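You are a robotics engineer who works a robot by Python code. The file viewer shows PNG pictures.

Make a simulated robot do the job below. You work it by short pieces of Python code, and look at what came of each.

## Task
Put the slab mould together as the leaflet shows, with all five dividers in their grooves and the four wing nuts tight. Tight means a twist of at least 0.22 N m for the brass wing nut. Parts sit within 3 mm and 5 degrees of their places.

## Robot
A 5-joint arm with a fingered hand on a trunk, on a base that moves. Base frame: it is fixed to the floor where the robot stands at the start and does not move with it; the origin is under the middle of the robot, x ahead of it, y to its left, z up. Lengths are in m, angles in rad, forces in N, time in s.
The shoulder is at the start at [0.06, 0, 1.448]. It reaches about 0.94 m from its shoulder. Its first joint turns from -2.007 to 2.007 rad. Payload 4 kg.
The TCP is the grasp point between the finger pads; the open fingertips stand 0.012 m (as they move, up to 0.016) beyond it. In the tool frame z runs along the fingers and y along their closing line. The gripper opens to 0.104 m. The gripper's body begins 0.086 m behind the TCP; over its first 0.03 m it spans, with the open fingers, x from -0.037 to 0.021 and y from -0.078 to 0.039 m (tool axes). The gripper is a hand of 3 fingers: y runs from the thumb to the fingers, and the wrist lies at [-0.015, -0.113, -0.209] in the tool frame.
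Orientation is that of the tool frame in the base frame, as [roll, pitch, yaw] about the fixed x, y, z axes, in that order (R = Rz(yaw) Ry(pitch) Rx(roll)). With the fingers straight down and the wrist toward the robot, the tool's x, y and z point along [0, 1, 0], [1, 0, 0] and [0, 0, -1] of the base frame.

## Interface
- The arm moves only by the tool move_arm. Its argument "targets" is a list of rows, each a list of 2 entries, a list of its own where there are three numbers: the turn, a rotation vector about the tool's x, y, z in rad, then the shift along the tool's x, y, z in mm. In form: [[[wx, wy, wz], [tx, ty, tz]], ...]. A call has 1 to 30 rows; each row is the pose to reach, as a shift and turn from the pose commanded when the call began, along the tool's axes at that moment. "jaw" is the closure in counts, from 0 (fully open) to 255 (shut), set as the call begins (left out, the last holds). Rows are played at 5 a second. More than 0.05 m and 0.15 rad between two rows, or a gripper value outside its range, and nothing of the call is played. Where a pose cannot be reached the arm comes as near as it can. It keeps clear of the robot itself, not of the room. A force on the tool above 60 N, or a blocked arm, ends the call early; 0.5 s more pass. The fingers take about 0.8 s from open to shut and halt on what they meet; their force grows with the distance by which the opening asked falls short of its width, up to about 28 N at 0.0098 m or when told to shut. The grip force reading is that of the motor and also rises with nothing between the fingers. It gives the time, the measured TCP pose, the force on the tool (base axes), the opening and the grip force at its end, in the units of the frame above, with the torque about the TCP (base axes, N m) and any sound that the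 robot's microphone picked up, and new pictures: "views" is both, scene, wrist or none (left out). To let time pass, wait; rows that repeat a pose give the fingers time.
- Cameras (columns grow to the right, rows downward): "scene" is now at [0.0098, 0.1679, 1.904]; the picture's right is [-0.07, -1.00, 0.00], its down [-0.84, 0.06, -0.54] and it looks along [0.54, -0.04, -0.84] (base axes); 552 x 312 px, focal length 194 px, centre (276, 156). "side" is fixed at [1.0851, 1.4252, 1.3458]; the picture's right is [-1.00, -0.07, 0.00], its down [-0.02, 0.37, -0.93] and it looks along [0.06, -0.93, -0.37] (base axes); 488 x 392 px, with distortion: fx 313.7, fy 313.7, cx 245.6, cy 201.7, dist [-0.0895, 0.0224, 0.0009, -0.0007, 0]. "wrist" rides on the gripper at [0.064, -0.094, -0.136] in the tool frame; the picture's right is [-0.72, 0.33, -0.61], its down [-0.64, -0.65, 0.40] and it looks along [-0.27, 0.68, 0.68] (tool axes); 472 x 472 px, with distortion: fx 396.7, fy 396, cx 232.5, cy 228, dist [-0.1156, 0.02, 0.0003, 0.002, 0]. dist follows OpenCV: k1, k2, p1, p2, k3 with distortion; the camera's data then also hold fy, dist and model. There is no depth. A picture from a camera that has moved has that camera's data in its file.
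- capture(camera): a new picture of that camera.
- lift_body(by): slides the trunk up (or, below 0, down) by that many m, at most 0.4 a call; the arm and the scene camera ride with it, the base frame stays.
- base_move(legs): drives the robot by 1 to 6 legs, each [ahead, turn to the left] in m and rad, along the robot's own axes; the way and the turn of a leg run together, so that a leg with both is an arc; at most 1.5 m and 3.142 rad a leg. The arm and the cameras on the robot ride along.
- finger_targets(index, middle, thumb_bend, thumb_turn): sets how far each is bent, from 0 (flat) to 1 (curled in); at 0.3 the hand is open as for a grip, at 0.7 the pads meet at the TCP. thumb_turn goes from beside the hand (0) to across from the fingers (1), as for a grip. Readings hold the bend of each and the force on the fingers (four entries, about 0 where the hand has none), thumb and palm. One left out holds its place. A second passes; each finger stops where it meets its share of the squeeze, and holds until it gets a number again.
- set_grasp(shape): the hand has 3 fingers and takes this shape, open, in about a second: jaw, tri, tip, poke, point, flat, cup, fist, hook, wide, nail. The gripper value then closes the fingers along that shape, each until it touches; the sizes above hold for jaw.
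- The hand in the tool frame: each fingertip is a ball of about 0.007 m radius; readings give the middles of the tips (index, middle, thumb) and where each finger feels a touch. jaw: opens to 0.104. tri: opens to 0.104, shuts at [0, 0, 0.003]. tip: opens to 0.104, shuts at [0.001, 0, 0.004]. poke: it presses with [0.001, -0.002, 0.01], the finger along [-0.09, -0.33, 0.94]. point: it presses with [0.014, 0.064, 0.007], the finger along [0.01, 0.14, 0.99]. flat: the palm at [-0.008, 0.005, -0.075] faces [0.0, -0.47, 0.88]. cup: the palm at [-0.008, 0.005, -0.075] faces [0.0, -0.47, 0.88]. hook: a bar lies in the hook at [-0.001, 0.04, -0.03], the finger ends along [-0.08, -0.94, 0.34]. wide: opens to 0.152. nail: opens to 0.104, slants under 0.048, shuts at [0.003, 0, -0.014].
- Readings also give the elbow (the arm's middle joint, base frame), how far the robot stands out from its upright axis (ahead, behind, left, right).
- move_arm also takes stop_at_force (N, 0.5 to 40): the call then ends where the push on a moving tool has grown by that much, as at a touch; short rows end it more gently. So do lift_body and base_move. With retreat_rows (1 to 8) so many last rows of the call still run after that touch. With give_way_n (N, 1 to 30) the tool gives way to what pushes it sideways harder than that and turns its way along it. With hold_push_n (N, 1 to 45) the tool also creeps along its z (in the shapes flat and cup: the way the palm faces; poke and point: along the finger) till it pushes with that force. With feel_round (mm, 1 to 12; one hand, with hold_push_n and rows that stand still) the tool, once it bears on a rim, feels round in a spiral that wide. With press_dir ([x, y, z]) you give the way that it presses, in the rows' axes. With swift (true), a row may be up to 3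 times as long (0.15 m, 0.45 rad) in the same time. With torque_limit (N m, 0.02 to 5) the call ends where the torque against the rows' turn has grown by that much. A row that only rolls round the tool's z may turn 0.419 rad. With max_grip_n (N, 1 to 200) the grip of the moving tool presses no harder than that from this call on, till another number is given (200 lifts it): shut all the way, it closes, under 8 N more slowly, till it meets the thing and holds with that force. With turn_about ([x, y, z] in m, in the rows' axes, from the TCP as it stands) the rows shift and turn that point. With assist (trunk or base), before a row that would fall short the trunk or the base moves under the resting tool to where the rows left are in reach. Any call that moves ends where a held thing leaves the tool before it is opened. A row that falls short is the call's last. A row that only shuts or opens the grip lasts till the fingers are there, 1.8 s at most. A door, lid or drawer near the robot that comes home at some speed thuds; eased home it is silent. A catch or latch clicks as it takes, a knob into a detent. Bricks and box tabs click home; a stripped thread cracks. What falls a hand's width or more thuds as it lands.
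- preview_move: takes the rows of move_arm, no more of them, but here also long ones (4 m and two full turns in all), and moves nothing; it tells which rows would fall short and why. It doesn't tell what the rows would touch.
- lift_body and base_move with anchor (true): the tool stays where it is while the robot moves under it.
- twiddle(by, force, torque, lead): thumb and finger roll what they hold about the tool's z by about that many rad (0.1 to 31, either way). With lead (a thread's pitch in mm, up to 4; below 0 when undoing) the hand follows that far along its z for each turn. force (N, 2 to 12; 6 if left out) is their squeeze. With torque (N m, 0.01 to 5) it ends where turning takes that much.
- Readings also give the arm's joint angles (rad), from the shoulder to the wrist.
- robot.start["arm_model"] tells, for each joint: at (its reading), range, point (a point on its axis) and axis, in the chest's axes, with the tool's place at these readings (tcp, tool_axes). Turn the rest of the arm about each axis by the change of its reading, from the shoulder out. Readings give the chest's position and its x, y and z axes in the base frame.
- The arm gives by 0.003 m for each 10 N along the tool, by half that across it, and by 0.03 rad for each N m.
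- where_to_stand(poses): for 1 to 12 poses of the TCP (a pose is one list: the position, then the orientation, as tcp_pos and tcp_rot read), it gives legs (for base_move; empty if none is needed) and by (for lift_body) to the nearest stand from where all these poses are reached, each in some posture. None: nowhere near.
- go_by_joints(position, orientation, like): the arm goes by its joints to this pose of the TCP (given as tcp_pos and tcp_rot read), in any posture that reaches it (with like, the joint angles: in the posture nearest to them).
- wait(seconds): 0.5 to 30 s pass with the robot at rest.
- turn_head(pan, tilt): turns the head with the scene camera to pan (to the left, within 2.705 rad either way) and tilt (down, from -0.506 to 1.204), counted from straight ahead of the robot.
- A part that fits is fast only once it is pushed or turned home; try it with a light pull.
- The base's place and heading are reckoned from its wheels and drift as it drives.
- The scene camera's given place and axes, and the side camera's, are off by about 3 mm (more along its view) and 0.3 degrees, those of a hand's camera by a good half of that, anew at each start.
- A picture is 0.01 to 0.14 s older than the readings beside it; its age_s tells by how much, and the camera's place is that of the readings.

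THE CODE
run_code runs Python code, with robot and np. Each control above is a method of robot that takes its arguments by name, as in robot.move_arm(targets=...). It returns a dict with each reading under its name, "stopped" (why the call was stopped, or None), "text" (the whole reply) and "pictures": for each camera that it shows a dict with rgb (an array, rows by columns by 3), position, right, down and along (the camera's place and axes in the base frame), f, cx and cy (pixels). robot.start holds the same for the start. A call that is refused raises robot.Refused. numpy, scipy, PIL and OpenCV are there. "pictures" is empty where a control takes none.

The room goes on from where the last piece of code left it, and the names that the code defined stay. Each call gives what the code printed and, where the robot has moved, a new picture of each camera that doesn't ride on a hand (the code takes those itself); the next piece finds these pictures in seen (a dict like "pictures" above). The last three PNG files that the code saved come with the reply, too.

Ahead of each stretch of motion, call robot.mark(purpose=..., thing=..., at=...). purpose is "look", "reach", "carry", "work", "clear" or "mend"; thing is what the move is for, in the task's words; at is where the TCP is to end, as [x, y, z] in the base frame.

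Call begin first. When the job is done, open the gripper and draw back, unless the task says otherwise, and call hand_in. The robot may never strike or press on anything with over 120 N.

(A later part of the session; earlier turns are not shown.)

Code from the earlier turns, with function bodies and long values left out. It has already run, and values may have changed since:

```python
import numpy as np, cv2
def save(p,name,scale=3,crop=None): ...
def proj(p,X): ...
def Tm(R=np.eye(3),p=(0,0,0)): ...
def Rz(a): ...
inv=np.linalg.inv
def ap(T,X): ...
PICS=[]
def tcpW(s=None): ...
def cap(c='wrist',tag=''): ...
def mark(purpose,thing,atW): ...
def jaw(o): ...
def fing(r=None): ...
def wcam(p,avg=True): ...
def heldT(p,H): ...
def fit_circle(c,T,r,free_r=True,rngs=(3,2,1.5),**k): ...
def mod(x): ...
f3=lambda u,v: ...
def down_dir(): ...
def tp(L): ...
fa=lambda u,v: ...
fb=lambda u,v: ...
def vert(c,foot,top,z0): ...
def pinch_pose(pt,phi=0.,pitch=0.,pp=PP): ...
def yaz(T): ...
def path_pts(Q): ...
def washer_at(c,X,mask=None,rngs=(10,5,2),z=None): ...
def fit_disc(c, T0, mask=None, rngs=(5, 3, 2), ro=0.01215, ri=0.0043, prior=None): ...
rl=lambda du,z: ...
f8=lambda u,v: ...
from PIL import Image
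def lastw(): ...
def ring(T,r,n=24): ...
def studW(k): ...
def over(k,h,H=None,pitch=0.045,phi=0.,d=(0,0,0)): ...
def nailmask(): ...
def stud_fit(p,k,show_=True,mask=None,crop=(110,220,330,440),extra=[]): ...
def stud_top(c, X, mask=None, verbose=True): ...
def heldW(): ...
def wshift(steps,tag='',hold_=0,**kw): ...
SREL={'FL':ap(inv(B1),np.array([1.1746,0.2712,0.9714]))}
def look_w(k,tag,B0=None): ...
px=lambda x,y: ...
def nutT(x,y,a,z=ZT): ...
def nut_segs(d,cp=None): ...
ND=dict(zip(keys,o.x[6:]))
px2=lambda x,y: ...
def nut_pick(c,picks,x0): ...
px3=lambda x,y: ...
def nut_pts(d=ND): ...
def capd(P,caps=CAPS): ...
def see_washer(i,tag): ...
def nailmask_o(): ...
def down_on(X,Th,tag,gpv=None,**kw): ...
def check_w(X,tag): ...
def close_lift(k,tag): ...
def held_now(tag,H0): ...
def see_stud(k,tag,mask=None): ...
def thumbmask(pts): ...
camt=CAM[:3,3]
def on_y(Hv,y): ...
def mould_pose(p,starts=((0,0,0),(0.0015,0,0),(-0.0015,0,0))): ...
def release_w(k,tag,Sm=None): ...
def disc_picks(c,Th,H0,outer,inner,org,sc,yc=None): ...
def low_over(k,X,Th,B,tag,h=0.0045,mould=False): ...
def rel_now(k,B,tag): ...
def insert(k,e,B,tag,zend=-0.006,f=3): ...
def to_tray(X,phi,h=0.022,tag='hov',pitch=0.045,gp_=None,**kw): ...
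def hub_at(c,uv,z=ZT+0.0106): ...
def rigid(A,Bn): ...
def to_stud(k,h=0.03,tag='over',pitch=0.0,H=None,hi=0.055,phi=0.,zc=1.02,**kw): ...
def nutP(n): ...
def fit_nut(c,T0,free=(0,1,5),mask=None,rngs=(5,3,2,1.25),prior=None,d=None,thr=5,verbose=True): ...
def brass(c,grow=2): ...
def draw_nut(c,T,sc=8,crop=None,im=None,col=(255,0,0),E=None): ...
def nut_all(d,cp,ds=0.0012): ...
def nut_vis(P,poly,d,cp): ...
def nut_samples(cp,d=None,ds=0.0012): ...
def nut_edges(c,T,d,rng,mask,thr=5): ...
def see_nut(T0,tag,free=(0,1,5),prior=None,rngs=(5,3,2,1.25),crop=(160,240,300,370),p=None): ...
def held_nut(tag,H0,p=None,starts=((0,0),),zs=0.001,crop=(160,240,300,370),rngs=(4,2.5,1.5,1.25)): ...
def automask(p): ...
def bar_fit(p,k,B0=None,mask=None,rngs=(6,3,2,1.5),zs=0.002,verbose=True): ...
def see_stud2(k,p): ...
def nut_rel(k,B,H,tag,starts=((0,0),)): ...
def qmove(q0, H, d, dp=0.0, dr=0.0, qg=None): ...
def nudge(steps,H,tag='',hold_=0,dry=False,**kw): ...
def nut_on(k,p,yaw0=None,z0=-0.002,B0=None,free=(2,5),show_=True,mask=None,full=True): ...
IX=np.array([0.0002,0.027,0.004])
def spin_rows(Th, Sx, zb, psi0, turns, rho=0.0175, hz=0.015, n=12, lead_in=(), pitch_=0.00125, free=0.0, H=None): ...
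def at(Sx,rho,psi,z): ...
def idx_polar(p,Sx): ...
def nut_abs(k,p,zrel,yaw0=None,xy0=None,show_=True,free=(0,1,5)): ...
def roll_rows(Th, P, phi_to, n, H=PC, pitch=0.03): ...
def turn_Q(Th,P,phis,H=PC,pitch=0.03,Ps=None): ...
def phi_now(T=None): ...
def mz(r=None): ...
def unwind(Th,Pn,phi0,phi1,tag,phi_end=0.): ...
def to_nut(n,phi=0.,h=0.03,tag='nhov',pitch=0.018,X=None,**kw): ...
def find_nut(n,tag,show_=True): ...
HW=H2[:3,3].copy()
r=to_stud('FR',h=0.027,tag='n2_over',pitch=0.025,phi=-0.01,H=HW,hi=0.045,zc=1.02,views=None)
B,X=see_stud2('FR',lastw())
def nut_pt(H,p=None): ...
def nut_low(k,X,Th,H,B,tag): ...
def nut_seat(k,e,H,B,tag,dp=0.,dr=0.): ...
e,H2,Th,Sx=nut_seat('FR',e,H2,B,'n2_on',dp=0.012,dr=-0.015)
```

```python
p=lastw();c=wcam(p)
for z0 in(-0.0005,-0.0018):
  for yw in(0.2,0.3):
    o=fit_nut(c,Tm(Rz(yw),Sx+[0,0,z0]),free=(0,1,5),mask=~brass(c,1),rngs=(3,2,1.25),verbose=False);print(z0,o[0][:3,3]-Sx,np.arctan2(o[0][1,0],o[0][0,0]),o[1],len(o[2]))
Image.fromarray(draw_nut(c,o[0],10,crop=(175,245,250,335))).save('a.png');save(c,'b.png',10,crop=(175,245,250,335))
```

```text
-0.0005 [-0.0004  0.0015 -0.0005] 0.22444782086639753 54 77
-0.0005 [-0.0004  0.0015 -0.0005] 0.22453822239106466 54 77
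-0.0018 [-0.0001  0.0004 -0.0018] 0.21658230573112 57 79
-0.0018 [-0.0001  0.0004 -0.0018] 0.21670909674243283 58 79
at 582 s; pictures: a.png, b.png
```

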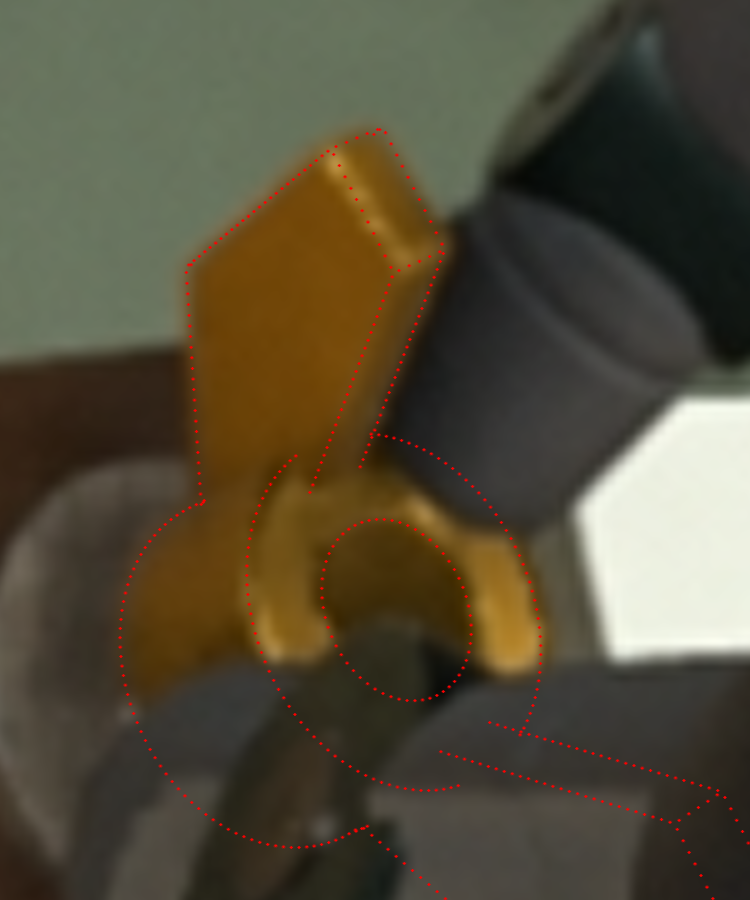

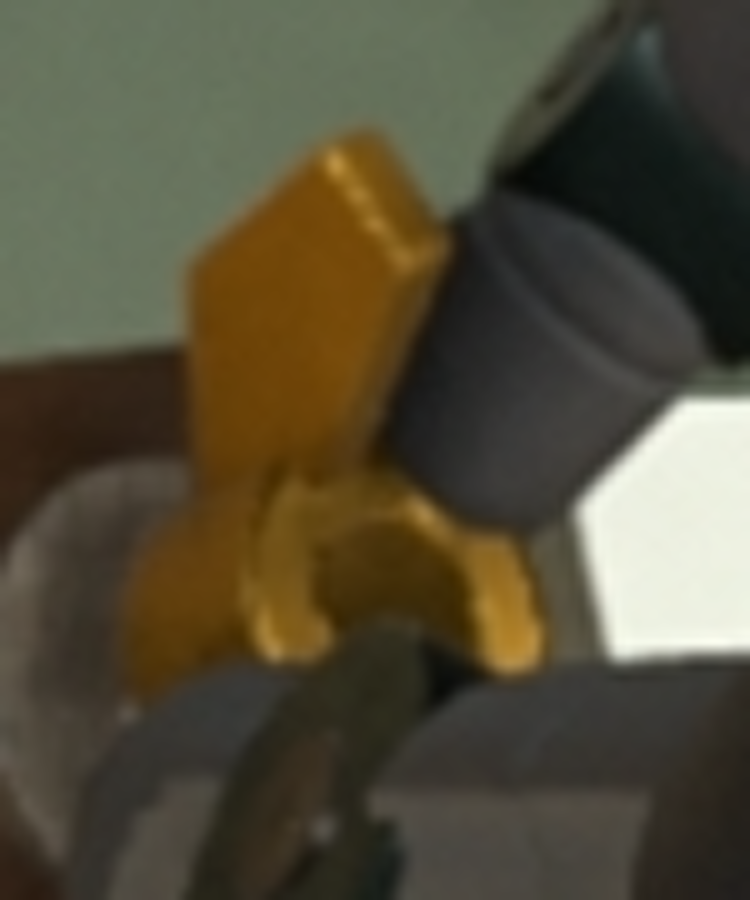

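```python
mark('work','wing nut',tcpW()[:3,3])
r=wshift([((0,0,0.002),2)],'n2_pull',hold_=2,views=None);fing(r)
p=cap('wrist','n2_pull');c=wcam(p);B2,S2,E2=bar_fit(p,'FR',B);Sx=ap(B2,SREL['FR'])
pr=lambda T:np.r_[(T[:2,3]-Sx[:2]-[-.0001,.0004])/0.0003]
o=fit_nut(c,Tm(Rz(.22),Sx+[0,0,-0.001]),free=(0,1,2,5),prior=pr,mask=~brass(c,1),rngs=(3,2,1.25),verbose=False);print(o[0][:3,3]-Sx,np.arctan2(o[0][1,0],o[0][0,0]),o[1],len(o[2]))
```

```text
t 582.4 stop None | tcpW [ 1.1667 -0.0196  0.9823] y [ 0.682  -0.7303  0.0386] z [ 0.0154 -0.0384 -0.9991] | F [ 0.4978  2.0005 -1.2   ] M [ 0.0426 -0.0136 -0.04  ] open 0.0106 grip 7.2 | q [ 0.553  1.178  0.951  0.328 -0.026] base [ 0.586   0.5631 -0.2874] chest z 1.248
   >> ['mean force: [0.12, 2.17, -1.39]', 'touch: [[0.002, 0.0062, 0.0048], -, [0.0012, -0.0089, 0.002]]', "joints allow a turn about the tool's z of: [0.0, 0.0]"]
bend [0.66, 1.0, 0.66, 1.0] ff [5.7, 0.1, 0.0, 0.0, 7.9, 0.1] tips [[0.0019, 0.0108, 0.0043], [-0.0076, -0.0015, -0.0587], [0.0026, -0.0144, 0.0032]] touch [[0.002, 0.0062, 0.0048], None, [0.0012, -0.0089, 0.002]]
n [163] median |res| 0.17 px x=-0.0005(0.0001) y=-0.0010(0.0002) z=-0.0001(0.0003) rz=0.0006(0.0012)
[-0.0001  0.0004 -0.0017] 0.2273597375556407 57 84
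at 582 s; pictures: scene, side
```

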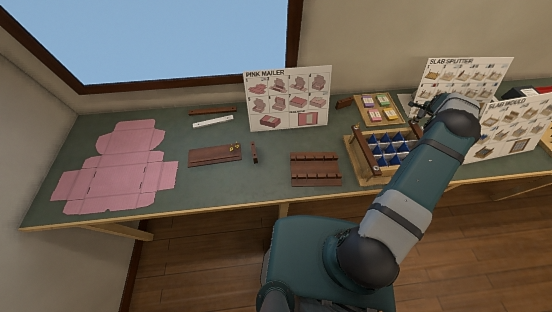

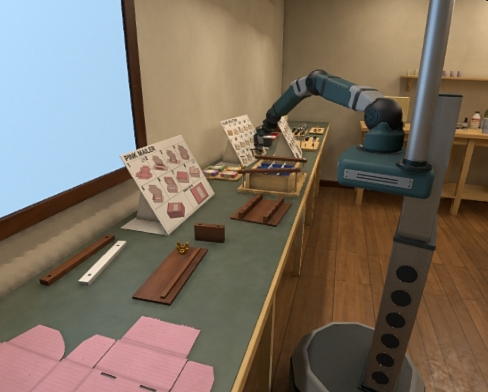

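```python
def start_spin(k,Th,Sx,yaw,turns,tag,H=IX,psi_s=None):
    zb=Sx[2]-0.0017;a0=yaz(Th) if psi_s is None else psi_s;psi0=a0-0.4
    wing=a0-((a0-yaw)%np.pi);free=psi0-(wing+0.52)
    steps,psi=spin_rows(Th,Sx,zb,psi0,turns,n=10,lead_in=[at(Sx,0.026,a0,zb+0.012),at(Sx,0.020,a0-0.15,zb+0.015),at(Sx,0.018,psi0,zb+0.015)],free=free,H=H)
    r=nudge(steps,H,tag,views=None,jaw=jaw(0.04));fing(r);return psi,wing
def nut_state(k,tag,psi,wing0,yaw_lag=0.52,fi=0,xy0=None):
    p=cap('wrist',tag);yw=psi-yaw_lag+0.1;zrel=-0.0017-(wing0-yw)/2/np.pi*0.00125
    T,yaw=nut_abs(k,p,zrel,yw,xy0);yaw=yw+(yaw-yw+np.pi/2)%np.pi-np.pi/2;Th=heldT(p,np.eye(4))
    P=ap(Th,p['st']['fingertips'][fi])-T[:3,3];print('turned %.2f'%(wing0-yaw),'zrel %.4f'%zrel,'finger rho %.4f psi-yaw %.2f h %.4f'%(np.hypot(P[0],P[1]),(np.arctan2(P[1],P[0])-yaw+np.pi)%(2*np.pi)-np.pi,P[2]))
    return T,yaw,Th
Th=heldT(p,np.eye(4));Sx2=Sx+[-.0001,.0004,0]
psi,wing0=start_spin('FR',Th,Sx2,0.225,1.2,'n2_spin1');print(psi,wing0)
T2,yaw,Th=nut_state('FR','n2_spin1',psi,wing0,xy0=Sx2[:2])
_=nut_on('FR',lastw(),yaw,z0=-0.003,show_=False)
```

```text
t 585.9 stop None | tcpW [ 1.1368 -0.0062  0.9875] y [ 0.665  -0.7457  0.0406] z [ 0.0158 -0.0403 -0.9991] | F [ 1.8517 -2.1403  1.    ] M [-0.0077  0.0494  0.01  ] open 0.0423 grip 0.2 | q [ 0.572  1.068  1.164  0.223 -0.024] base [ 0.5861  0.5631 -0.2874] chest z 1.2481
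   >> ['touch: [[-0.0004, 0.0255, 0.005], -, -]', "joints allow a turn about the tool's z of: [0.0, 0.0]"]
bend [0.5, 0.93, 0.55, 1.0] ff [2.2, 0.1, 0.0, 0.1, 0.0, 0.0] tips [[-0.001, 0.0319, 0.0041], [-0.0089, -0.0039, -0.0478], [-0.0002, -0.0276, 0.0027]] touch [[-0.0004, 0.0255, 0.005], None, None]
-8.759211574188097 -2.9165926535897935
nut [ 1.1675 -0.0159  0.9682] yaw -2.816 score 119 168 | z by size 0.0008
turned 6.18 zrel -0.0029 finger rho 0.0193 psi-yaw 0.61 h 0.0164
nut-stud [-0.0002  0.0002 -0.0033] yaw -2.816 score 123 170
  free tilt: [-0.0001  0.0001 -0.003 ] [-0.0144  0.0249  0.9996] 136
at 587 s; pictures: scene, side, a.png
```

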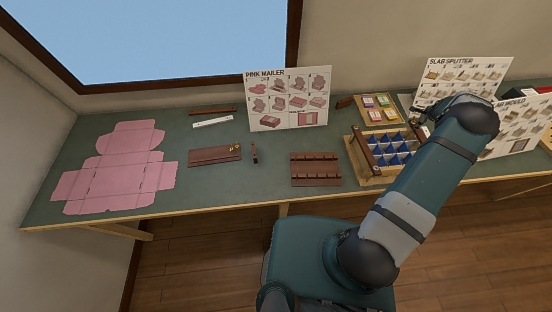

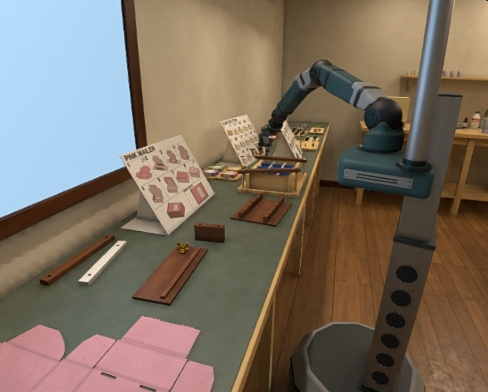

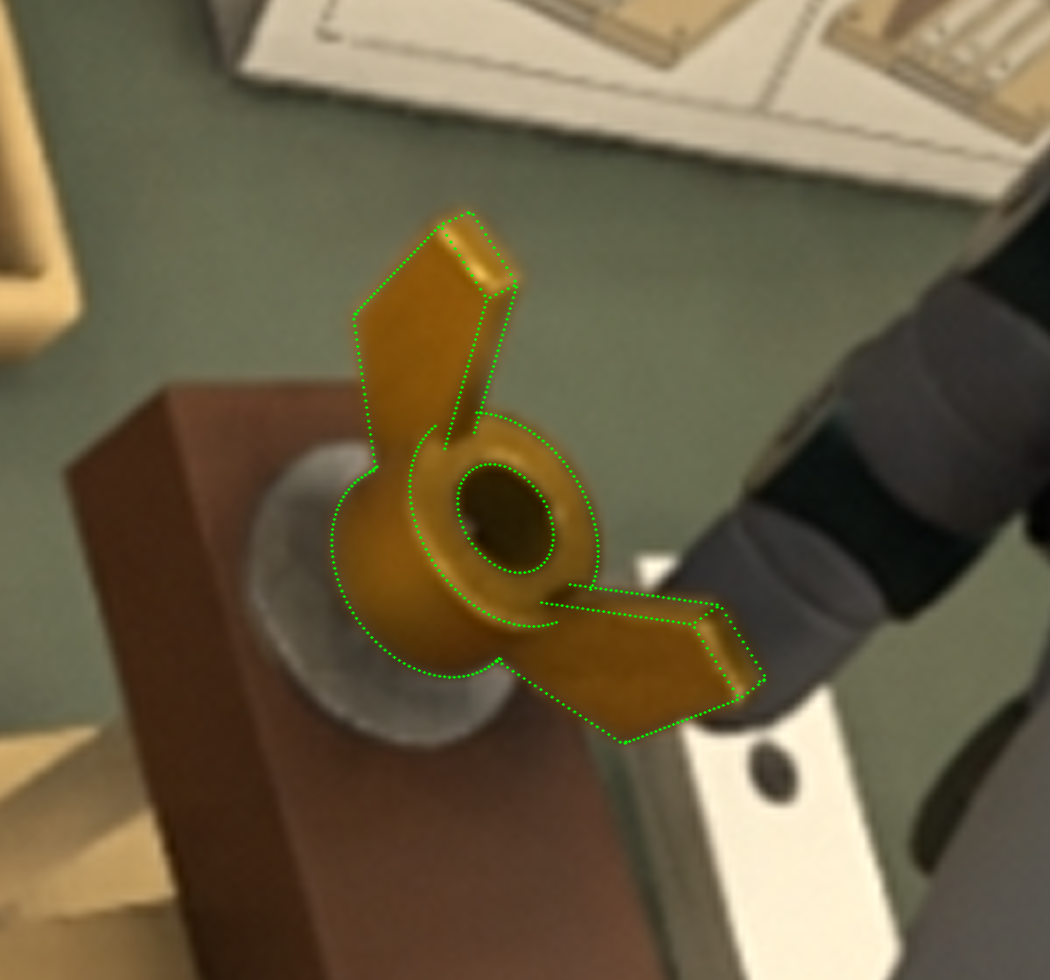

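```python
import inspect
mark('work','wing nut',ap(Th,np.zeros(3)))
steps,psi=spin_rows(Th,T2[:3,3],T2[2,3],psi,3.0,n=10,rho=0.0175)
r=nudge(steps,IX,'fr_spin2',views=None);fing(r)
T2,yaw,Th=nut_state('FR','fr_s2',psi,wing0,xy0=T2[:2,3])
```

```text
t 593.0 stop None | tcpW [ 1.1354 -0.0072  0.9814] y [ 0.6695 -0.7417  0.0406] z [ 0.0146 -0.0415 -0.999 ] | F [ 4.1923 -1.5731 -1.    ] M [0.0099 0.0015 0.04  ] open 0.0473 grip 0.0 | q [ 0.572  1.072  1.166  0.215 -0.028] base [ 0.5861  0.5631 -0.2874] chest z 1.2497
   >> ['touch: [[0.0, 0.0289, 0.0048], -, -]', "joints allow a turn about the tool's z of: [0.0, 0.0]"]
bend [0.48, 0.93, 0.55, 1.0] ff [3.9, 0.0, 0.0, 0.0, 0.1, 0.1] tips [[-0.0006, 0.0351, 0.0034], [-0.0089, -0.0039, -0.0478], [-0.0002, -0.0276, 0.0027]] touch [[0.0, 0.0289, 0.0048], None, None]
nut [ 1.1669 -0.015   0.9644] yaw -2.602 score 115 165 | z by size -0.0008
turned 24.82 zrel -0.0067 finger rho 0.0207 psi-yaw 0.63 h 0.0156
at 594 s; pictures: scene, side, a.png
```

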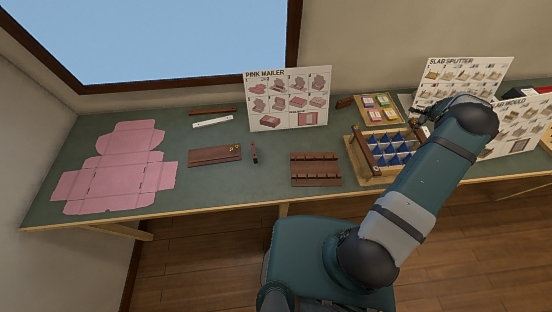

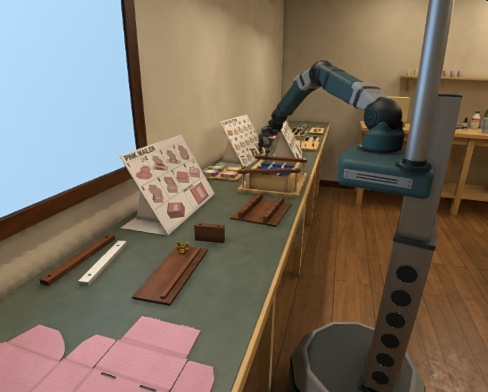

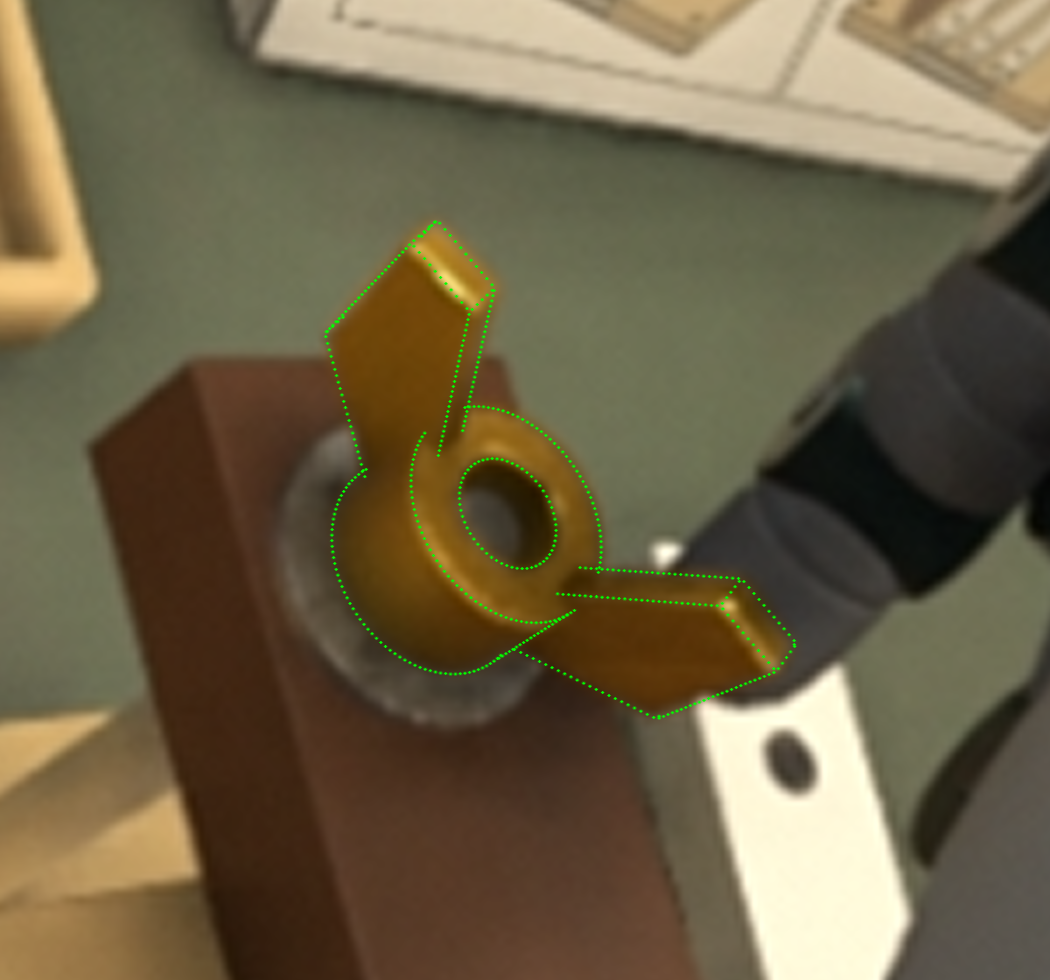

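```python
Sx2=np.array([1.1672,-0.0156,0.9644])
steps,psi_n=spin_rows(Th,Sx2,0.9640,psi,0.25/(2*np.pi),n=50,rho=0.0172)
print(len(steps),[s[0] for s in steps])
r=nudge(steps,IX,'fr_spin3',views=None,stop_at_force=4);fing(r);psi=psi_n
T2,yaw,Th=nut_state('FR','fr_s3',psi,wing0,xy0=T2[:2,3],yaw_lag=0.3)
```

```text
2 [array([-0.0014,  0.0031, -0.0001]), array([-0.0024,  0.005 , -0.0001])]
t 594.7 stop None | tcpW [ 1.1336 -0.0044  0.9828] y [ 0.6657 -0.7449  0.0446] z [ 0.0185 -0.0432 -0.9989] | F [ 4.3593 -9.1376  0.    ] M [-0.0343  0.025  -0.07  ] open 0.0417 grip 0.2 | q [ 0.572  1.063  1.19   0.199 -0.024] base [ 0.586   0.5631 -0.2874] chest z 1.2494
   >> ['touch: [[0.0015, 0.0261, 0.0045], -, -]', "joints allow a turn about the tool's z of: [0.0, 0.0]"]
bend [0.52, 0.93, 0.55, 1.0] ff [9.9, 0.1, 0.0, 0.0, 0.0, 0.1] tips [[-0.0004, 0.0287, 0.0043], [-0.0089, -0.0039, -0.0478], [-0.0002, -0.0276, 0.0027]] touch [[0.0015, 0.0261, 0.0045], None, None]
nut [ 1.167  -0.0163  0.9644] yaw -2.888 score 113 164 | z by size 0.0002
turned 25.10 zrel -0.0067 finger rho 0.0178 psi-yaw 0.38 h 0.0150
at 595 s; pictures: scene, side, a.png
```

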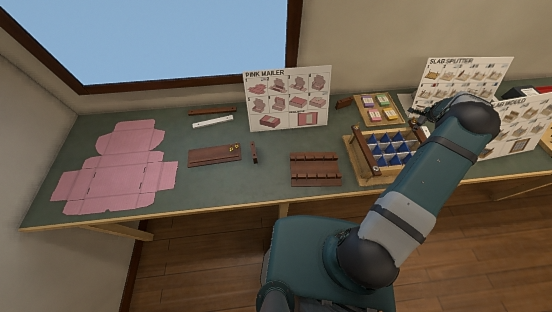

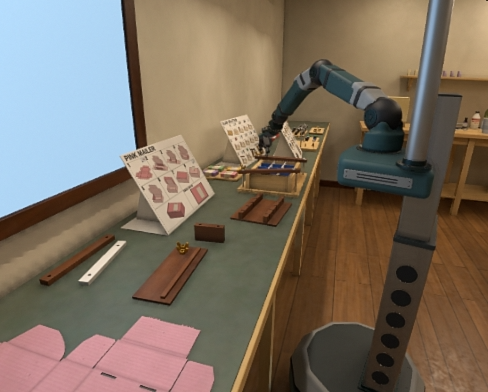

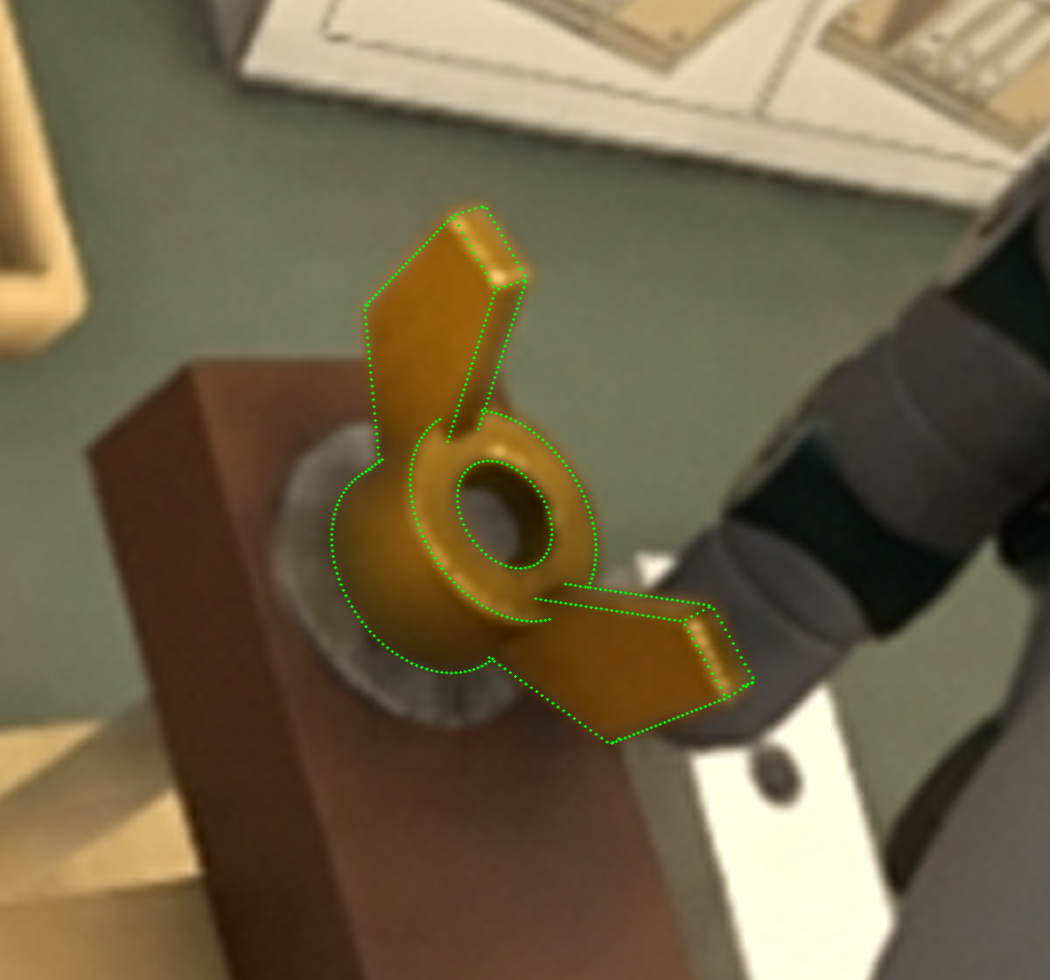

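```python
print(ND)
tiles=[]
def ring_tile(p,k,zrel,yaw0=None,sc=10,R=40,zs=(0.0067,0.0076)):
    T,yw=nut_abs(k,p,zrel,yaw0,show_=False);c=wcam(p)
    im=cv2.resize(np.clip((c['rgb']/255.)**0.7*255,0,255).astype(np.uint8),None,fx=sc,fy=sc,interpolation=cv2.INTER_CUBIC)
    a=np.linspace(0,2*np.pi,40)
    u0=proj(c,ap(T,[0,0,0.004]))[0].astype(int)
    return im[(u0[1]-R)*sc:(u0[1]+R)*sc,(u0[0]-R)*sc:(u0[0]+R)*sc],T,c
for i,k,z in [(278,'FL',-0.007),(279,'FL',-0.0076),(280,'FL',-0.0076),(293,'FR',-0.003),(294,'FR',-0.0067),(295,'FR',-0.0067)]:
    t,T_,c=ring_tile(PICS[i],k,z,R=32);tiles.append(t);print(i,t.shape,c['position']-T_[:3,3])
Image.fromarray(np.vstack([np.hstack(tiles[:3]),np.hstack(tiles[3:])])).save('a.png')
```

```text
{'t': np.float64(0.003385497765322533), 'r0': np.float64(0.007997480620599531), 'z0': np.float64(0.002717607845628424), 'R1': np.float64(0.017915048514428225), 'z1': np.float64(0.009254680344873407), 'R2': np.float64(0.019045084373740237), 'H': np.float64(0.021050355410351638), 'R3': np.float64(0.013064805947608725), 'r4': np.float64(0.006296906317602041), 'h': np.float64(0.009717500652374448), 'rt': np.float64(0.008247642975305485), 'rb': np.float64(0.008364375866711564), 'ri': np.float64(0.0041952097910037305)}
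nut [1.1735 0.2723 0.9641] yaw 2.240 score 64 89 | z by size 0.0024
278 (640, 640, 3) [-0.1001  0.1234  0.1486]
nut [1.1741 0.2719 0.9635] yaw 2.450 score 130 159 | z by size -0.0000
279 (640, 640, 3) [-0.0698  0.1154  0.1482]
nut [1.1748 0.2715 0.9635] yaw 2.465 score 122 164 | z by size 0.0005
280 (640, 640, 3) [-0.0831  0.1133  0.1286]
nut [ 1.1675 -0.016   0.9681] yaw 0.326 score 118 167 | z by size 0.0008
293 (640, 640, 3) [-0.0497  0.1305  0.1494]
nut [ 1.1674 -0.0159  0.9644] yaw 0.613 score 70 110 | z by size -0.0002
294 (640, 640, 3) [-0.0501  0.13    0.1474]
nut [ 1.167  -0.0163  0.9644] yaw 0.253 score 113 164 | z by size 0.0002
295 (640, 640, 3) [-0.0517  0.133   0.1478]
at 595 s; pictures: a.png
```

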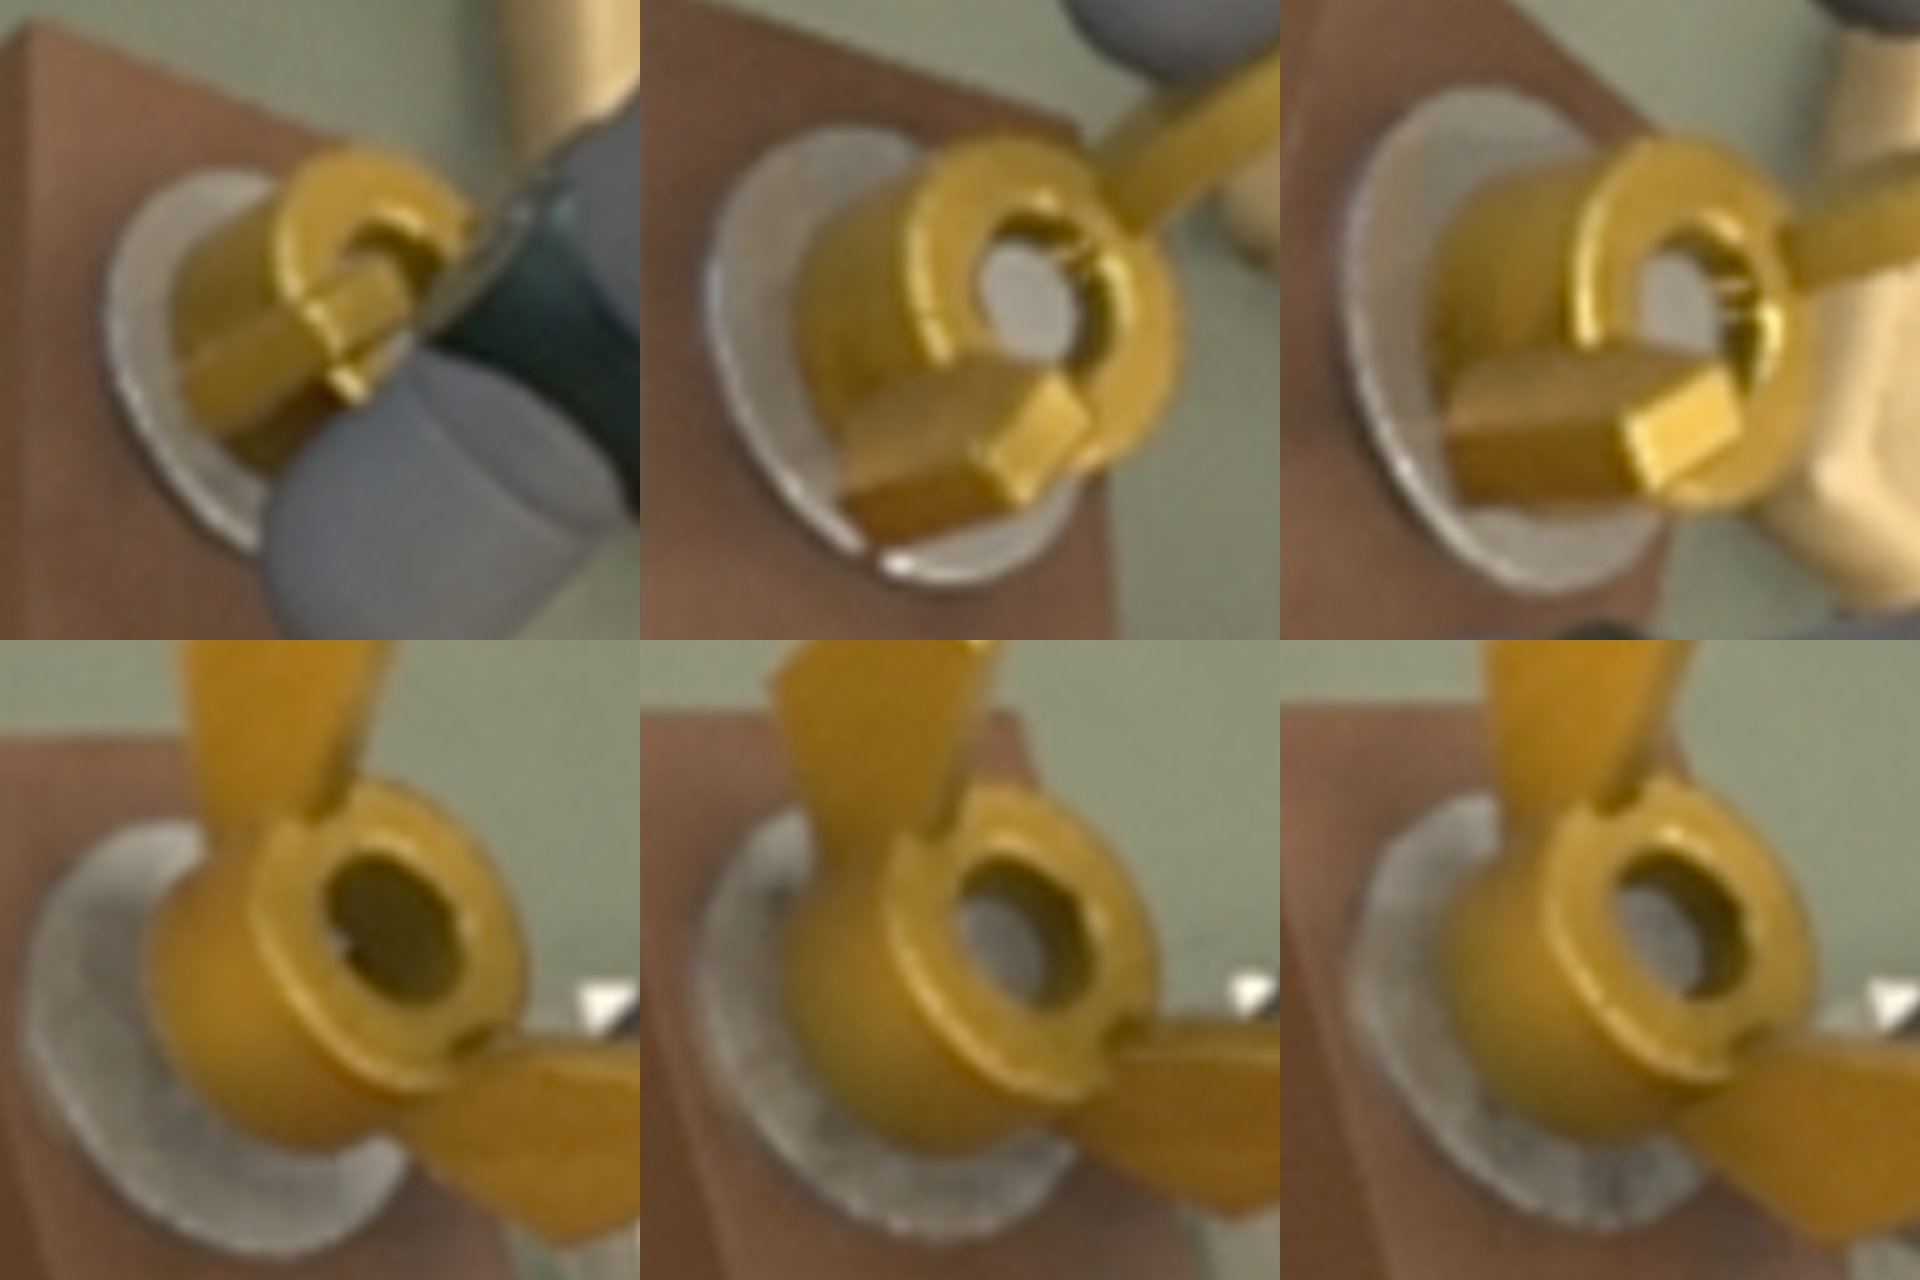

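```python
def rel_heights(p,k,zrel):
    T,yw=nut_abs(k,p,zrel,None,show_=False);c=wcam(p);S=T[:3,3]
    d=S-c['position'];d/=np.linalg.norm(d)
    out=[]
    for z0,r_,rn,mk in ((0.0,0.0121,(4,2,1.5),brass(c,2)),):
        ow=fit_circle(c,Tm(p=S+[0,0,z0]),r_,free_r=False,rngs=rn,sign=-1,mask=mk,n=80,thr=6)
        e=ow[0]-S;h=d[:2]/np.linalg.norm(d[:2]);al=e[:2]@h;ac=e[0]*-h[1]+e[1]*h[0]
        print(' washer: along %.4f across %.4f -> gap if centred %.4f'%(al,ac,al*d[2]/np.linalg.norm(d[:2])),len(ow[3]))
    return T
for i,k,z in [(274,'FL',-0.0017),(276,'FL',-0.003),(279,'FL',-0.0076),(280,'FL',-0.0076),(284,'FL',-0.0076),(292,'FR',-0.0017),(293,'FR',-0.003),(294,'FR',-0.0067),(295,'FR',-0.0067)]:
    print(i,PICS[i]['tag'])
    try: rel_heights(PICS[i],k,z)
    except Exception as e: print(e)
```

```text
274 n1_on
nut [1.1738 0.272  0.9694] yaw 0.677 score 69 84 | z by size 0.0001
'NoneType' object is not subscriptable
276 n1_spin1
nut [1.1731 0.2728 0.9681] yaw 0.218 score 134 168 | z by size 0.0001
'NoneType' object is not subscriptable
279 n1_spin4
nut [1.1741 0.2719 0.9635] yaw 2.450 score 130 159 | z by size -0.0000
 washer: along -0.0007 across 0.0010 -> gap if centred 0.0007 7
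280 n1_fork
nut [1.1748 0.2715 0.9635] yaw 2.465 score 122 164 | z by size 0.0005
 washer: along -0.0008 across 0.0017 -> gap if centred 0.0007 7
284 n1_off
nut [1.1737 0.2732 0.9635] yaw 2.460 score 126 153 | z by size -0.0008
 washer: along -0.0002 across 0.0009 -> gap if centred 0.0003 35
292 n2_pull
nut [ 1.1665 -0.0168  0.9694] yaw -2.916 score 58 84 | z by size 0.0009
 washer: along -0.0048 across -0.0006 -> gap if centred 0.0057 10
293 n2_spin1
nut [ 1.1675 -0.016   0.9681] yaw 0.326 score 118 167 | z by size 0.0008
'NoneType' object is not subscriptable
294 fr_s2
nut [ 1.1674 -0.0159  0.9644] yaw 0.613 score 70 110 | z by size -0.0002
'NoneType' object is not subscriptable
295 fr_s3
nut [ 1.167  -0.0163  0.9644] yaw 0.253 score 113 164 | z by size 0.0002
'NoneType' object is not subscriptable
at 595 s; pictures: none, as the robot has not moved
```

```python
def ov(p,k,zrel,sc=12,R=38):
    T,yw=nut_abs(k,p,zrel,None,show_=False);c=wcam(p);S=T[:3,3]
    im=cv2.resize(np.clip((c['rgb']/255.)**0.7*255,0,255).astype(np.uint8),None,fx=sc,fy=sc,interpolation=cv2.INTER_CUBIC)
    a=np.linspace(0,2*np.pi,60,endpoint=False)
    def ring(r,z,col,st=1):
        for x in proj(c,S+np.c_[r*np.cos(a),r*np.sin(a),0*a+z][::st]): cv2.circle(im,tuple((((x+.5)*sc-.5)*16).astype(int)),22,col,-1,cv2.LINE_AA,4)
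    ring(0.0121,0,(255,0,0));ring(0.0121,-0.001,(0,0,255));ring(0.003,0.0076,(255,0,0),3);ring(0.003,0.0066,(0,0,255),3);ring(ND['rb'],0,(0,255,0));ring(ND['ri'],ND['h'],(0,255,0),2)
    u0=proj(c,ap(T,[0,0,0.002]))[0].astype(int)
    return im[(u0[1]-R)*sc:(u0[1]+R)*sc,(u0[0]-R)*sc:(u0[0]+R)*sc]
tiles=[ov(PICS[i],k,z) for i,k,z in [(279,'FL',-0.0076),(284,'FL',-0.0076),(293,'FR',-0.003),(295,'FR',-0.0067)]]
Image.fromarray(np.vstack([np.hstack(tiles[:2]),np.hstack(tiles[2:])])).save('a.png')
```

```text
nut [1.1741 0.2719 0.9635] yaw 2.450 score 130 159 | z by size -0.0000
nut [1.1737 0.2732 0.9635] yaw 2.460 score 126 153 | z by size -0.0008
nut [ 1.1675 -0.016   0.9681] yaw 0.326 score 118 167 | z by size 0.0008
nut [ 1.167  -0.0163  0.9644] yaw 0.253 score 113 164 | z by size 0.0002
at 595 s; pictures: a.png
```

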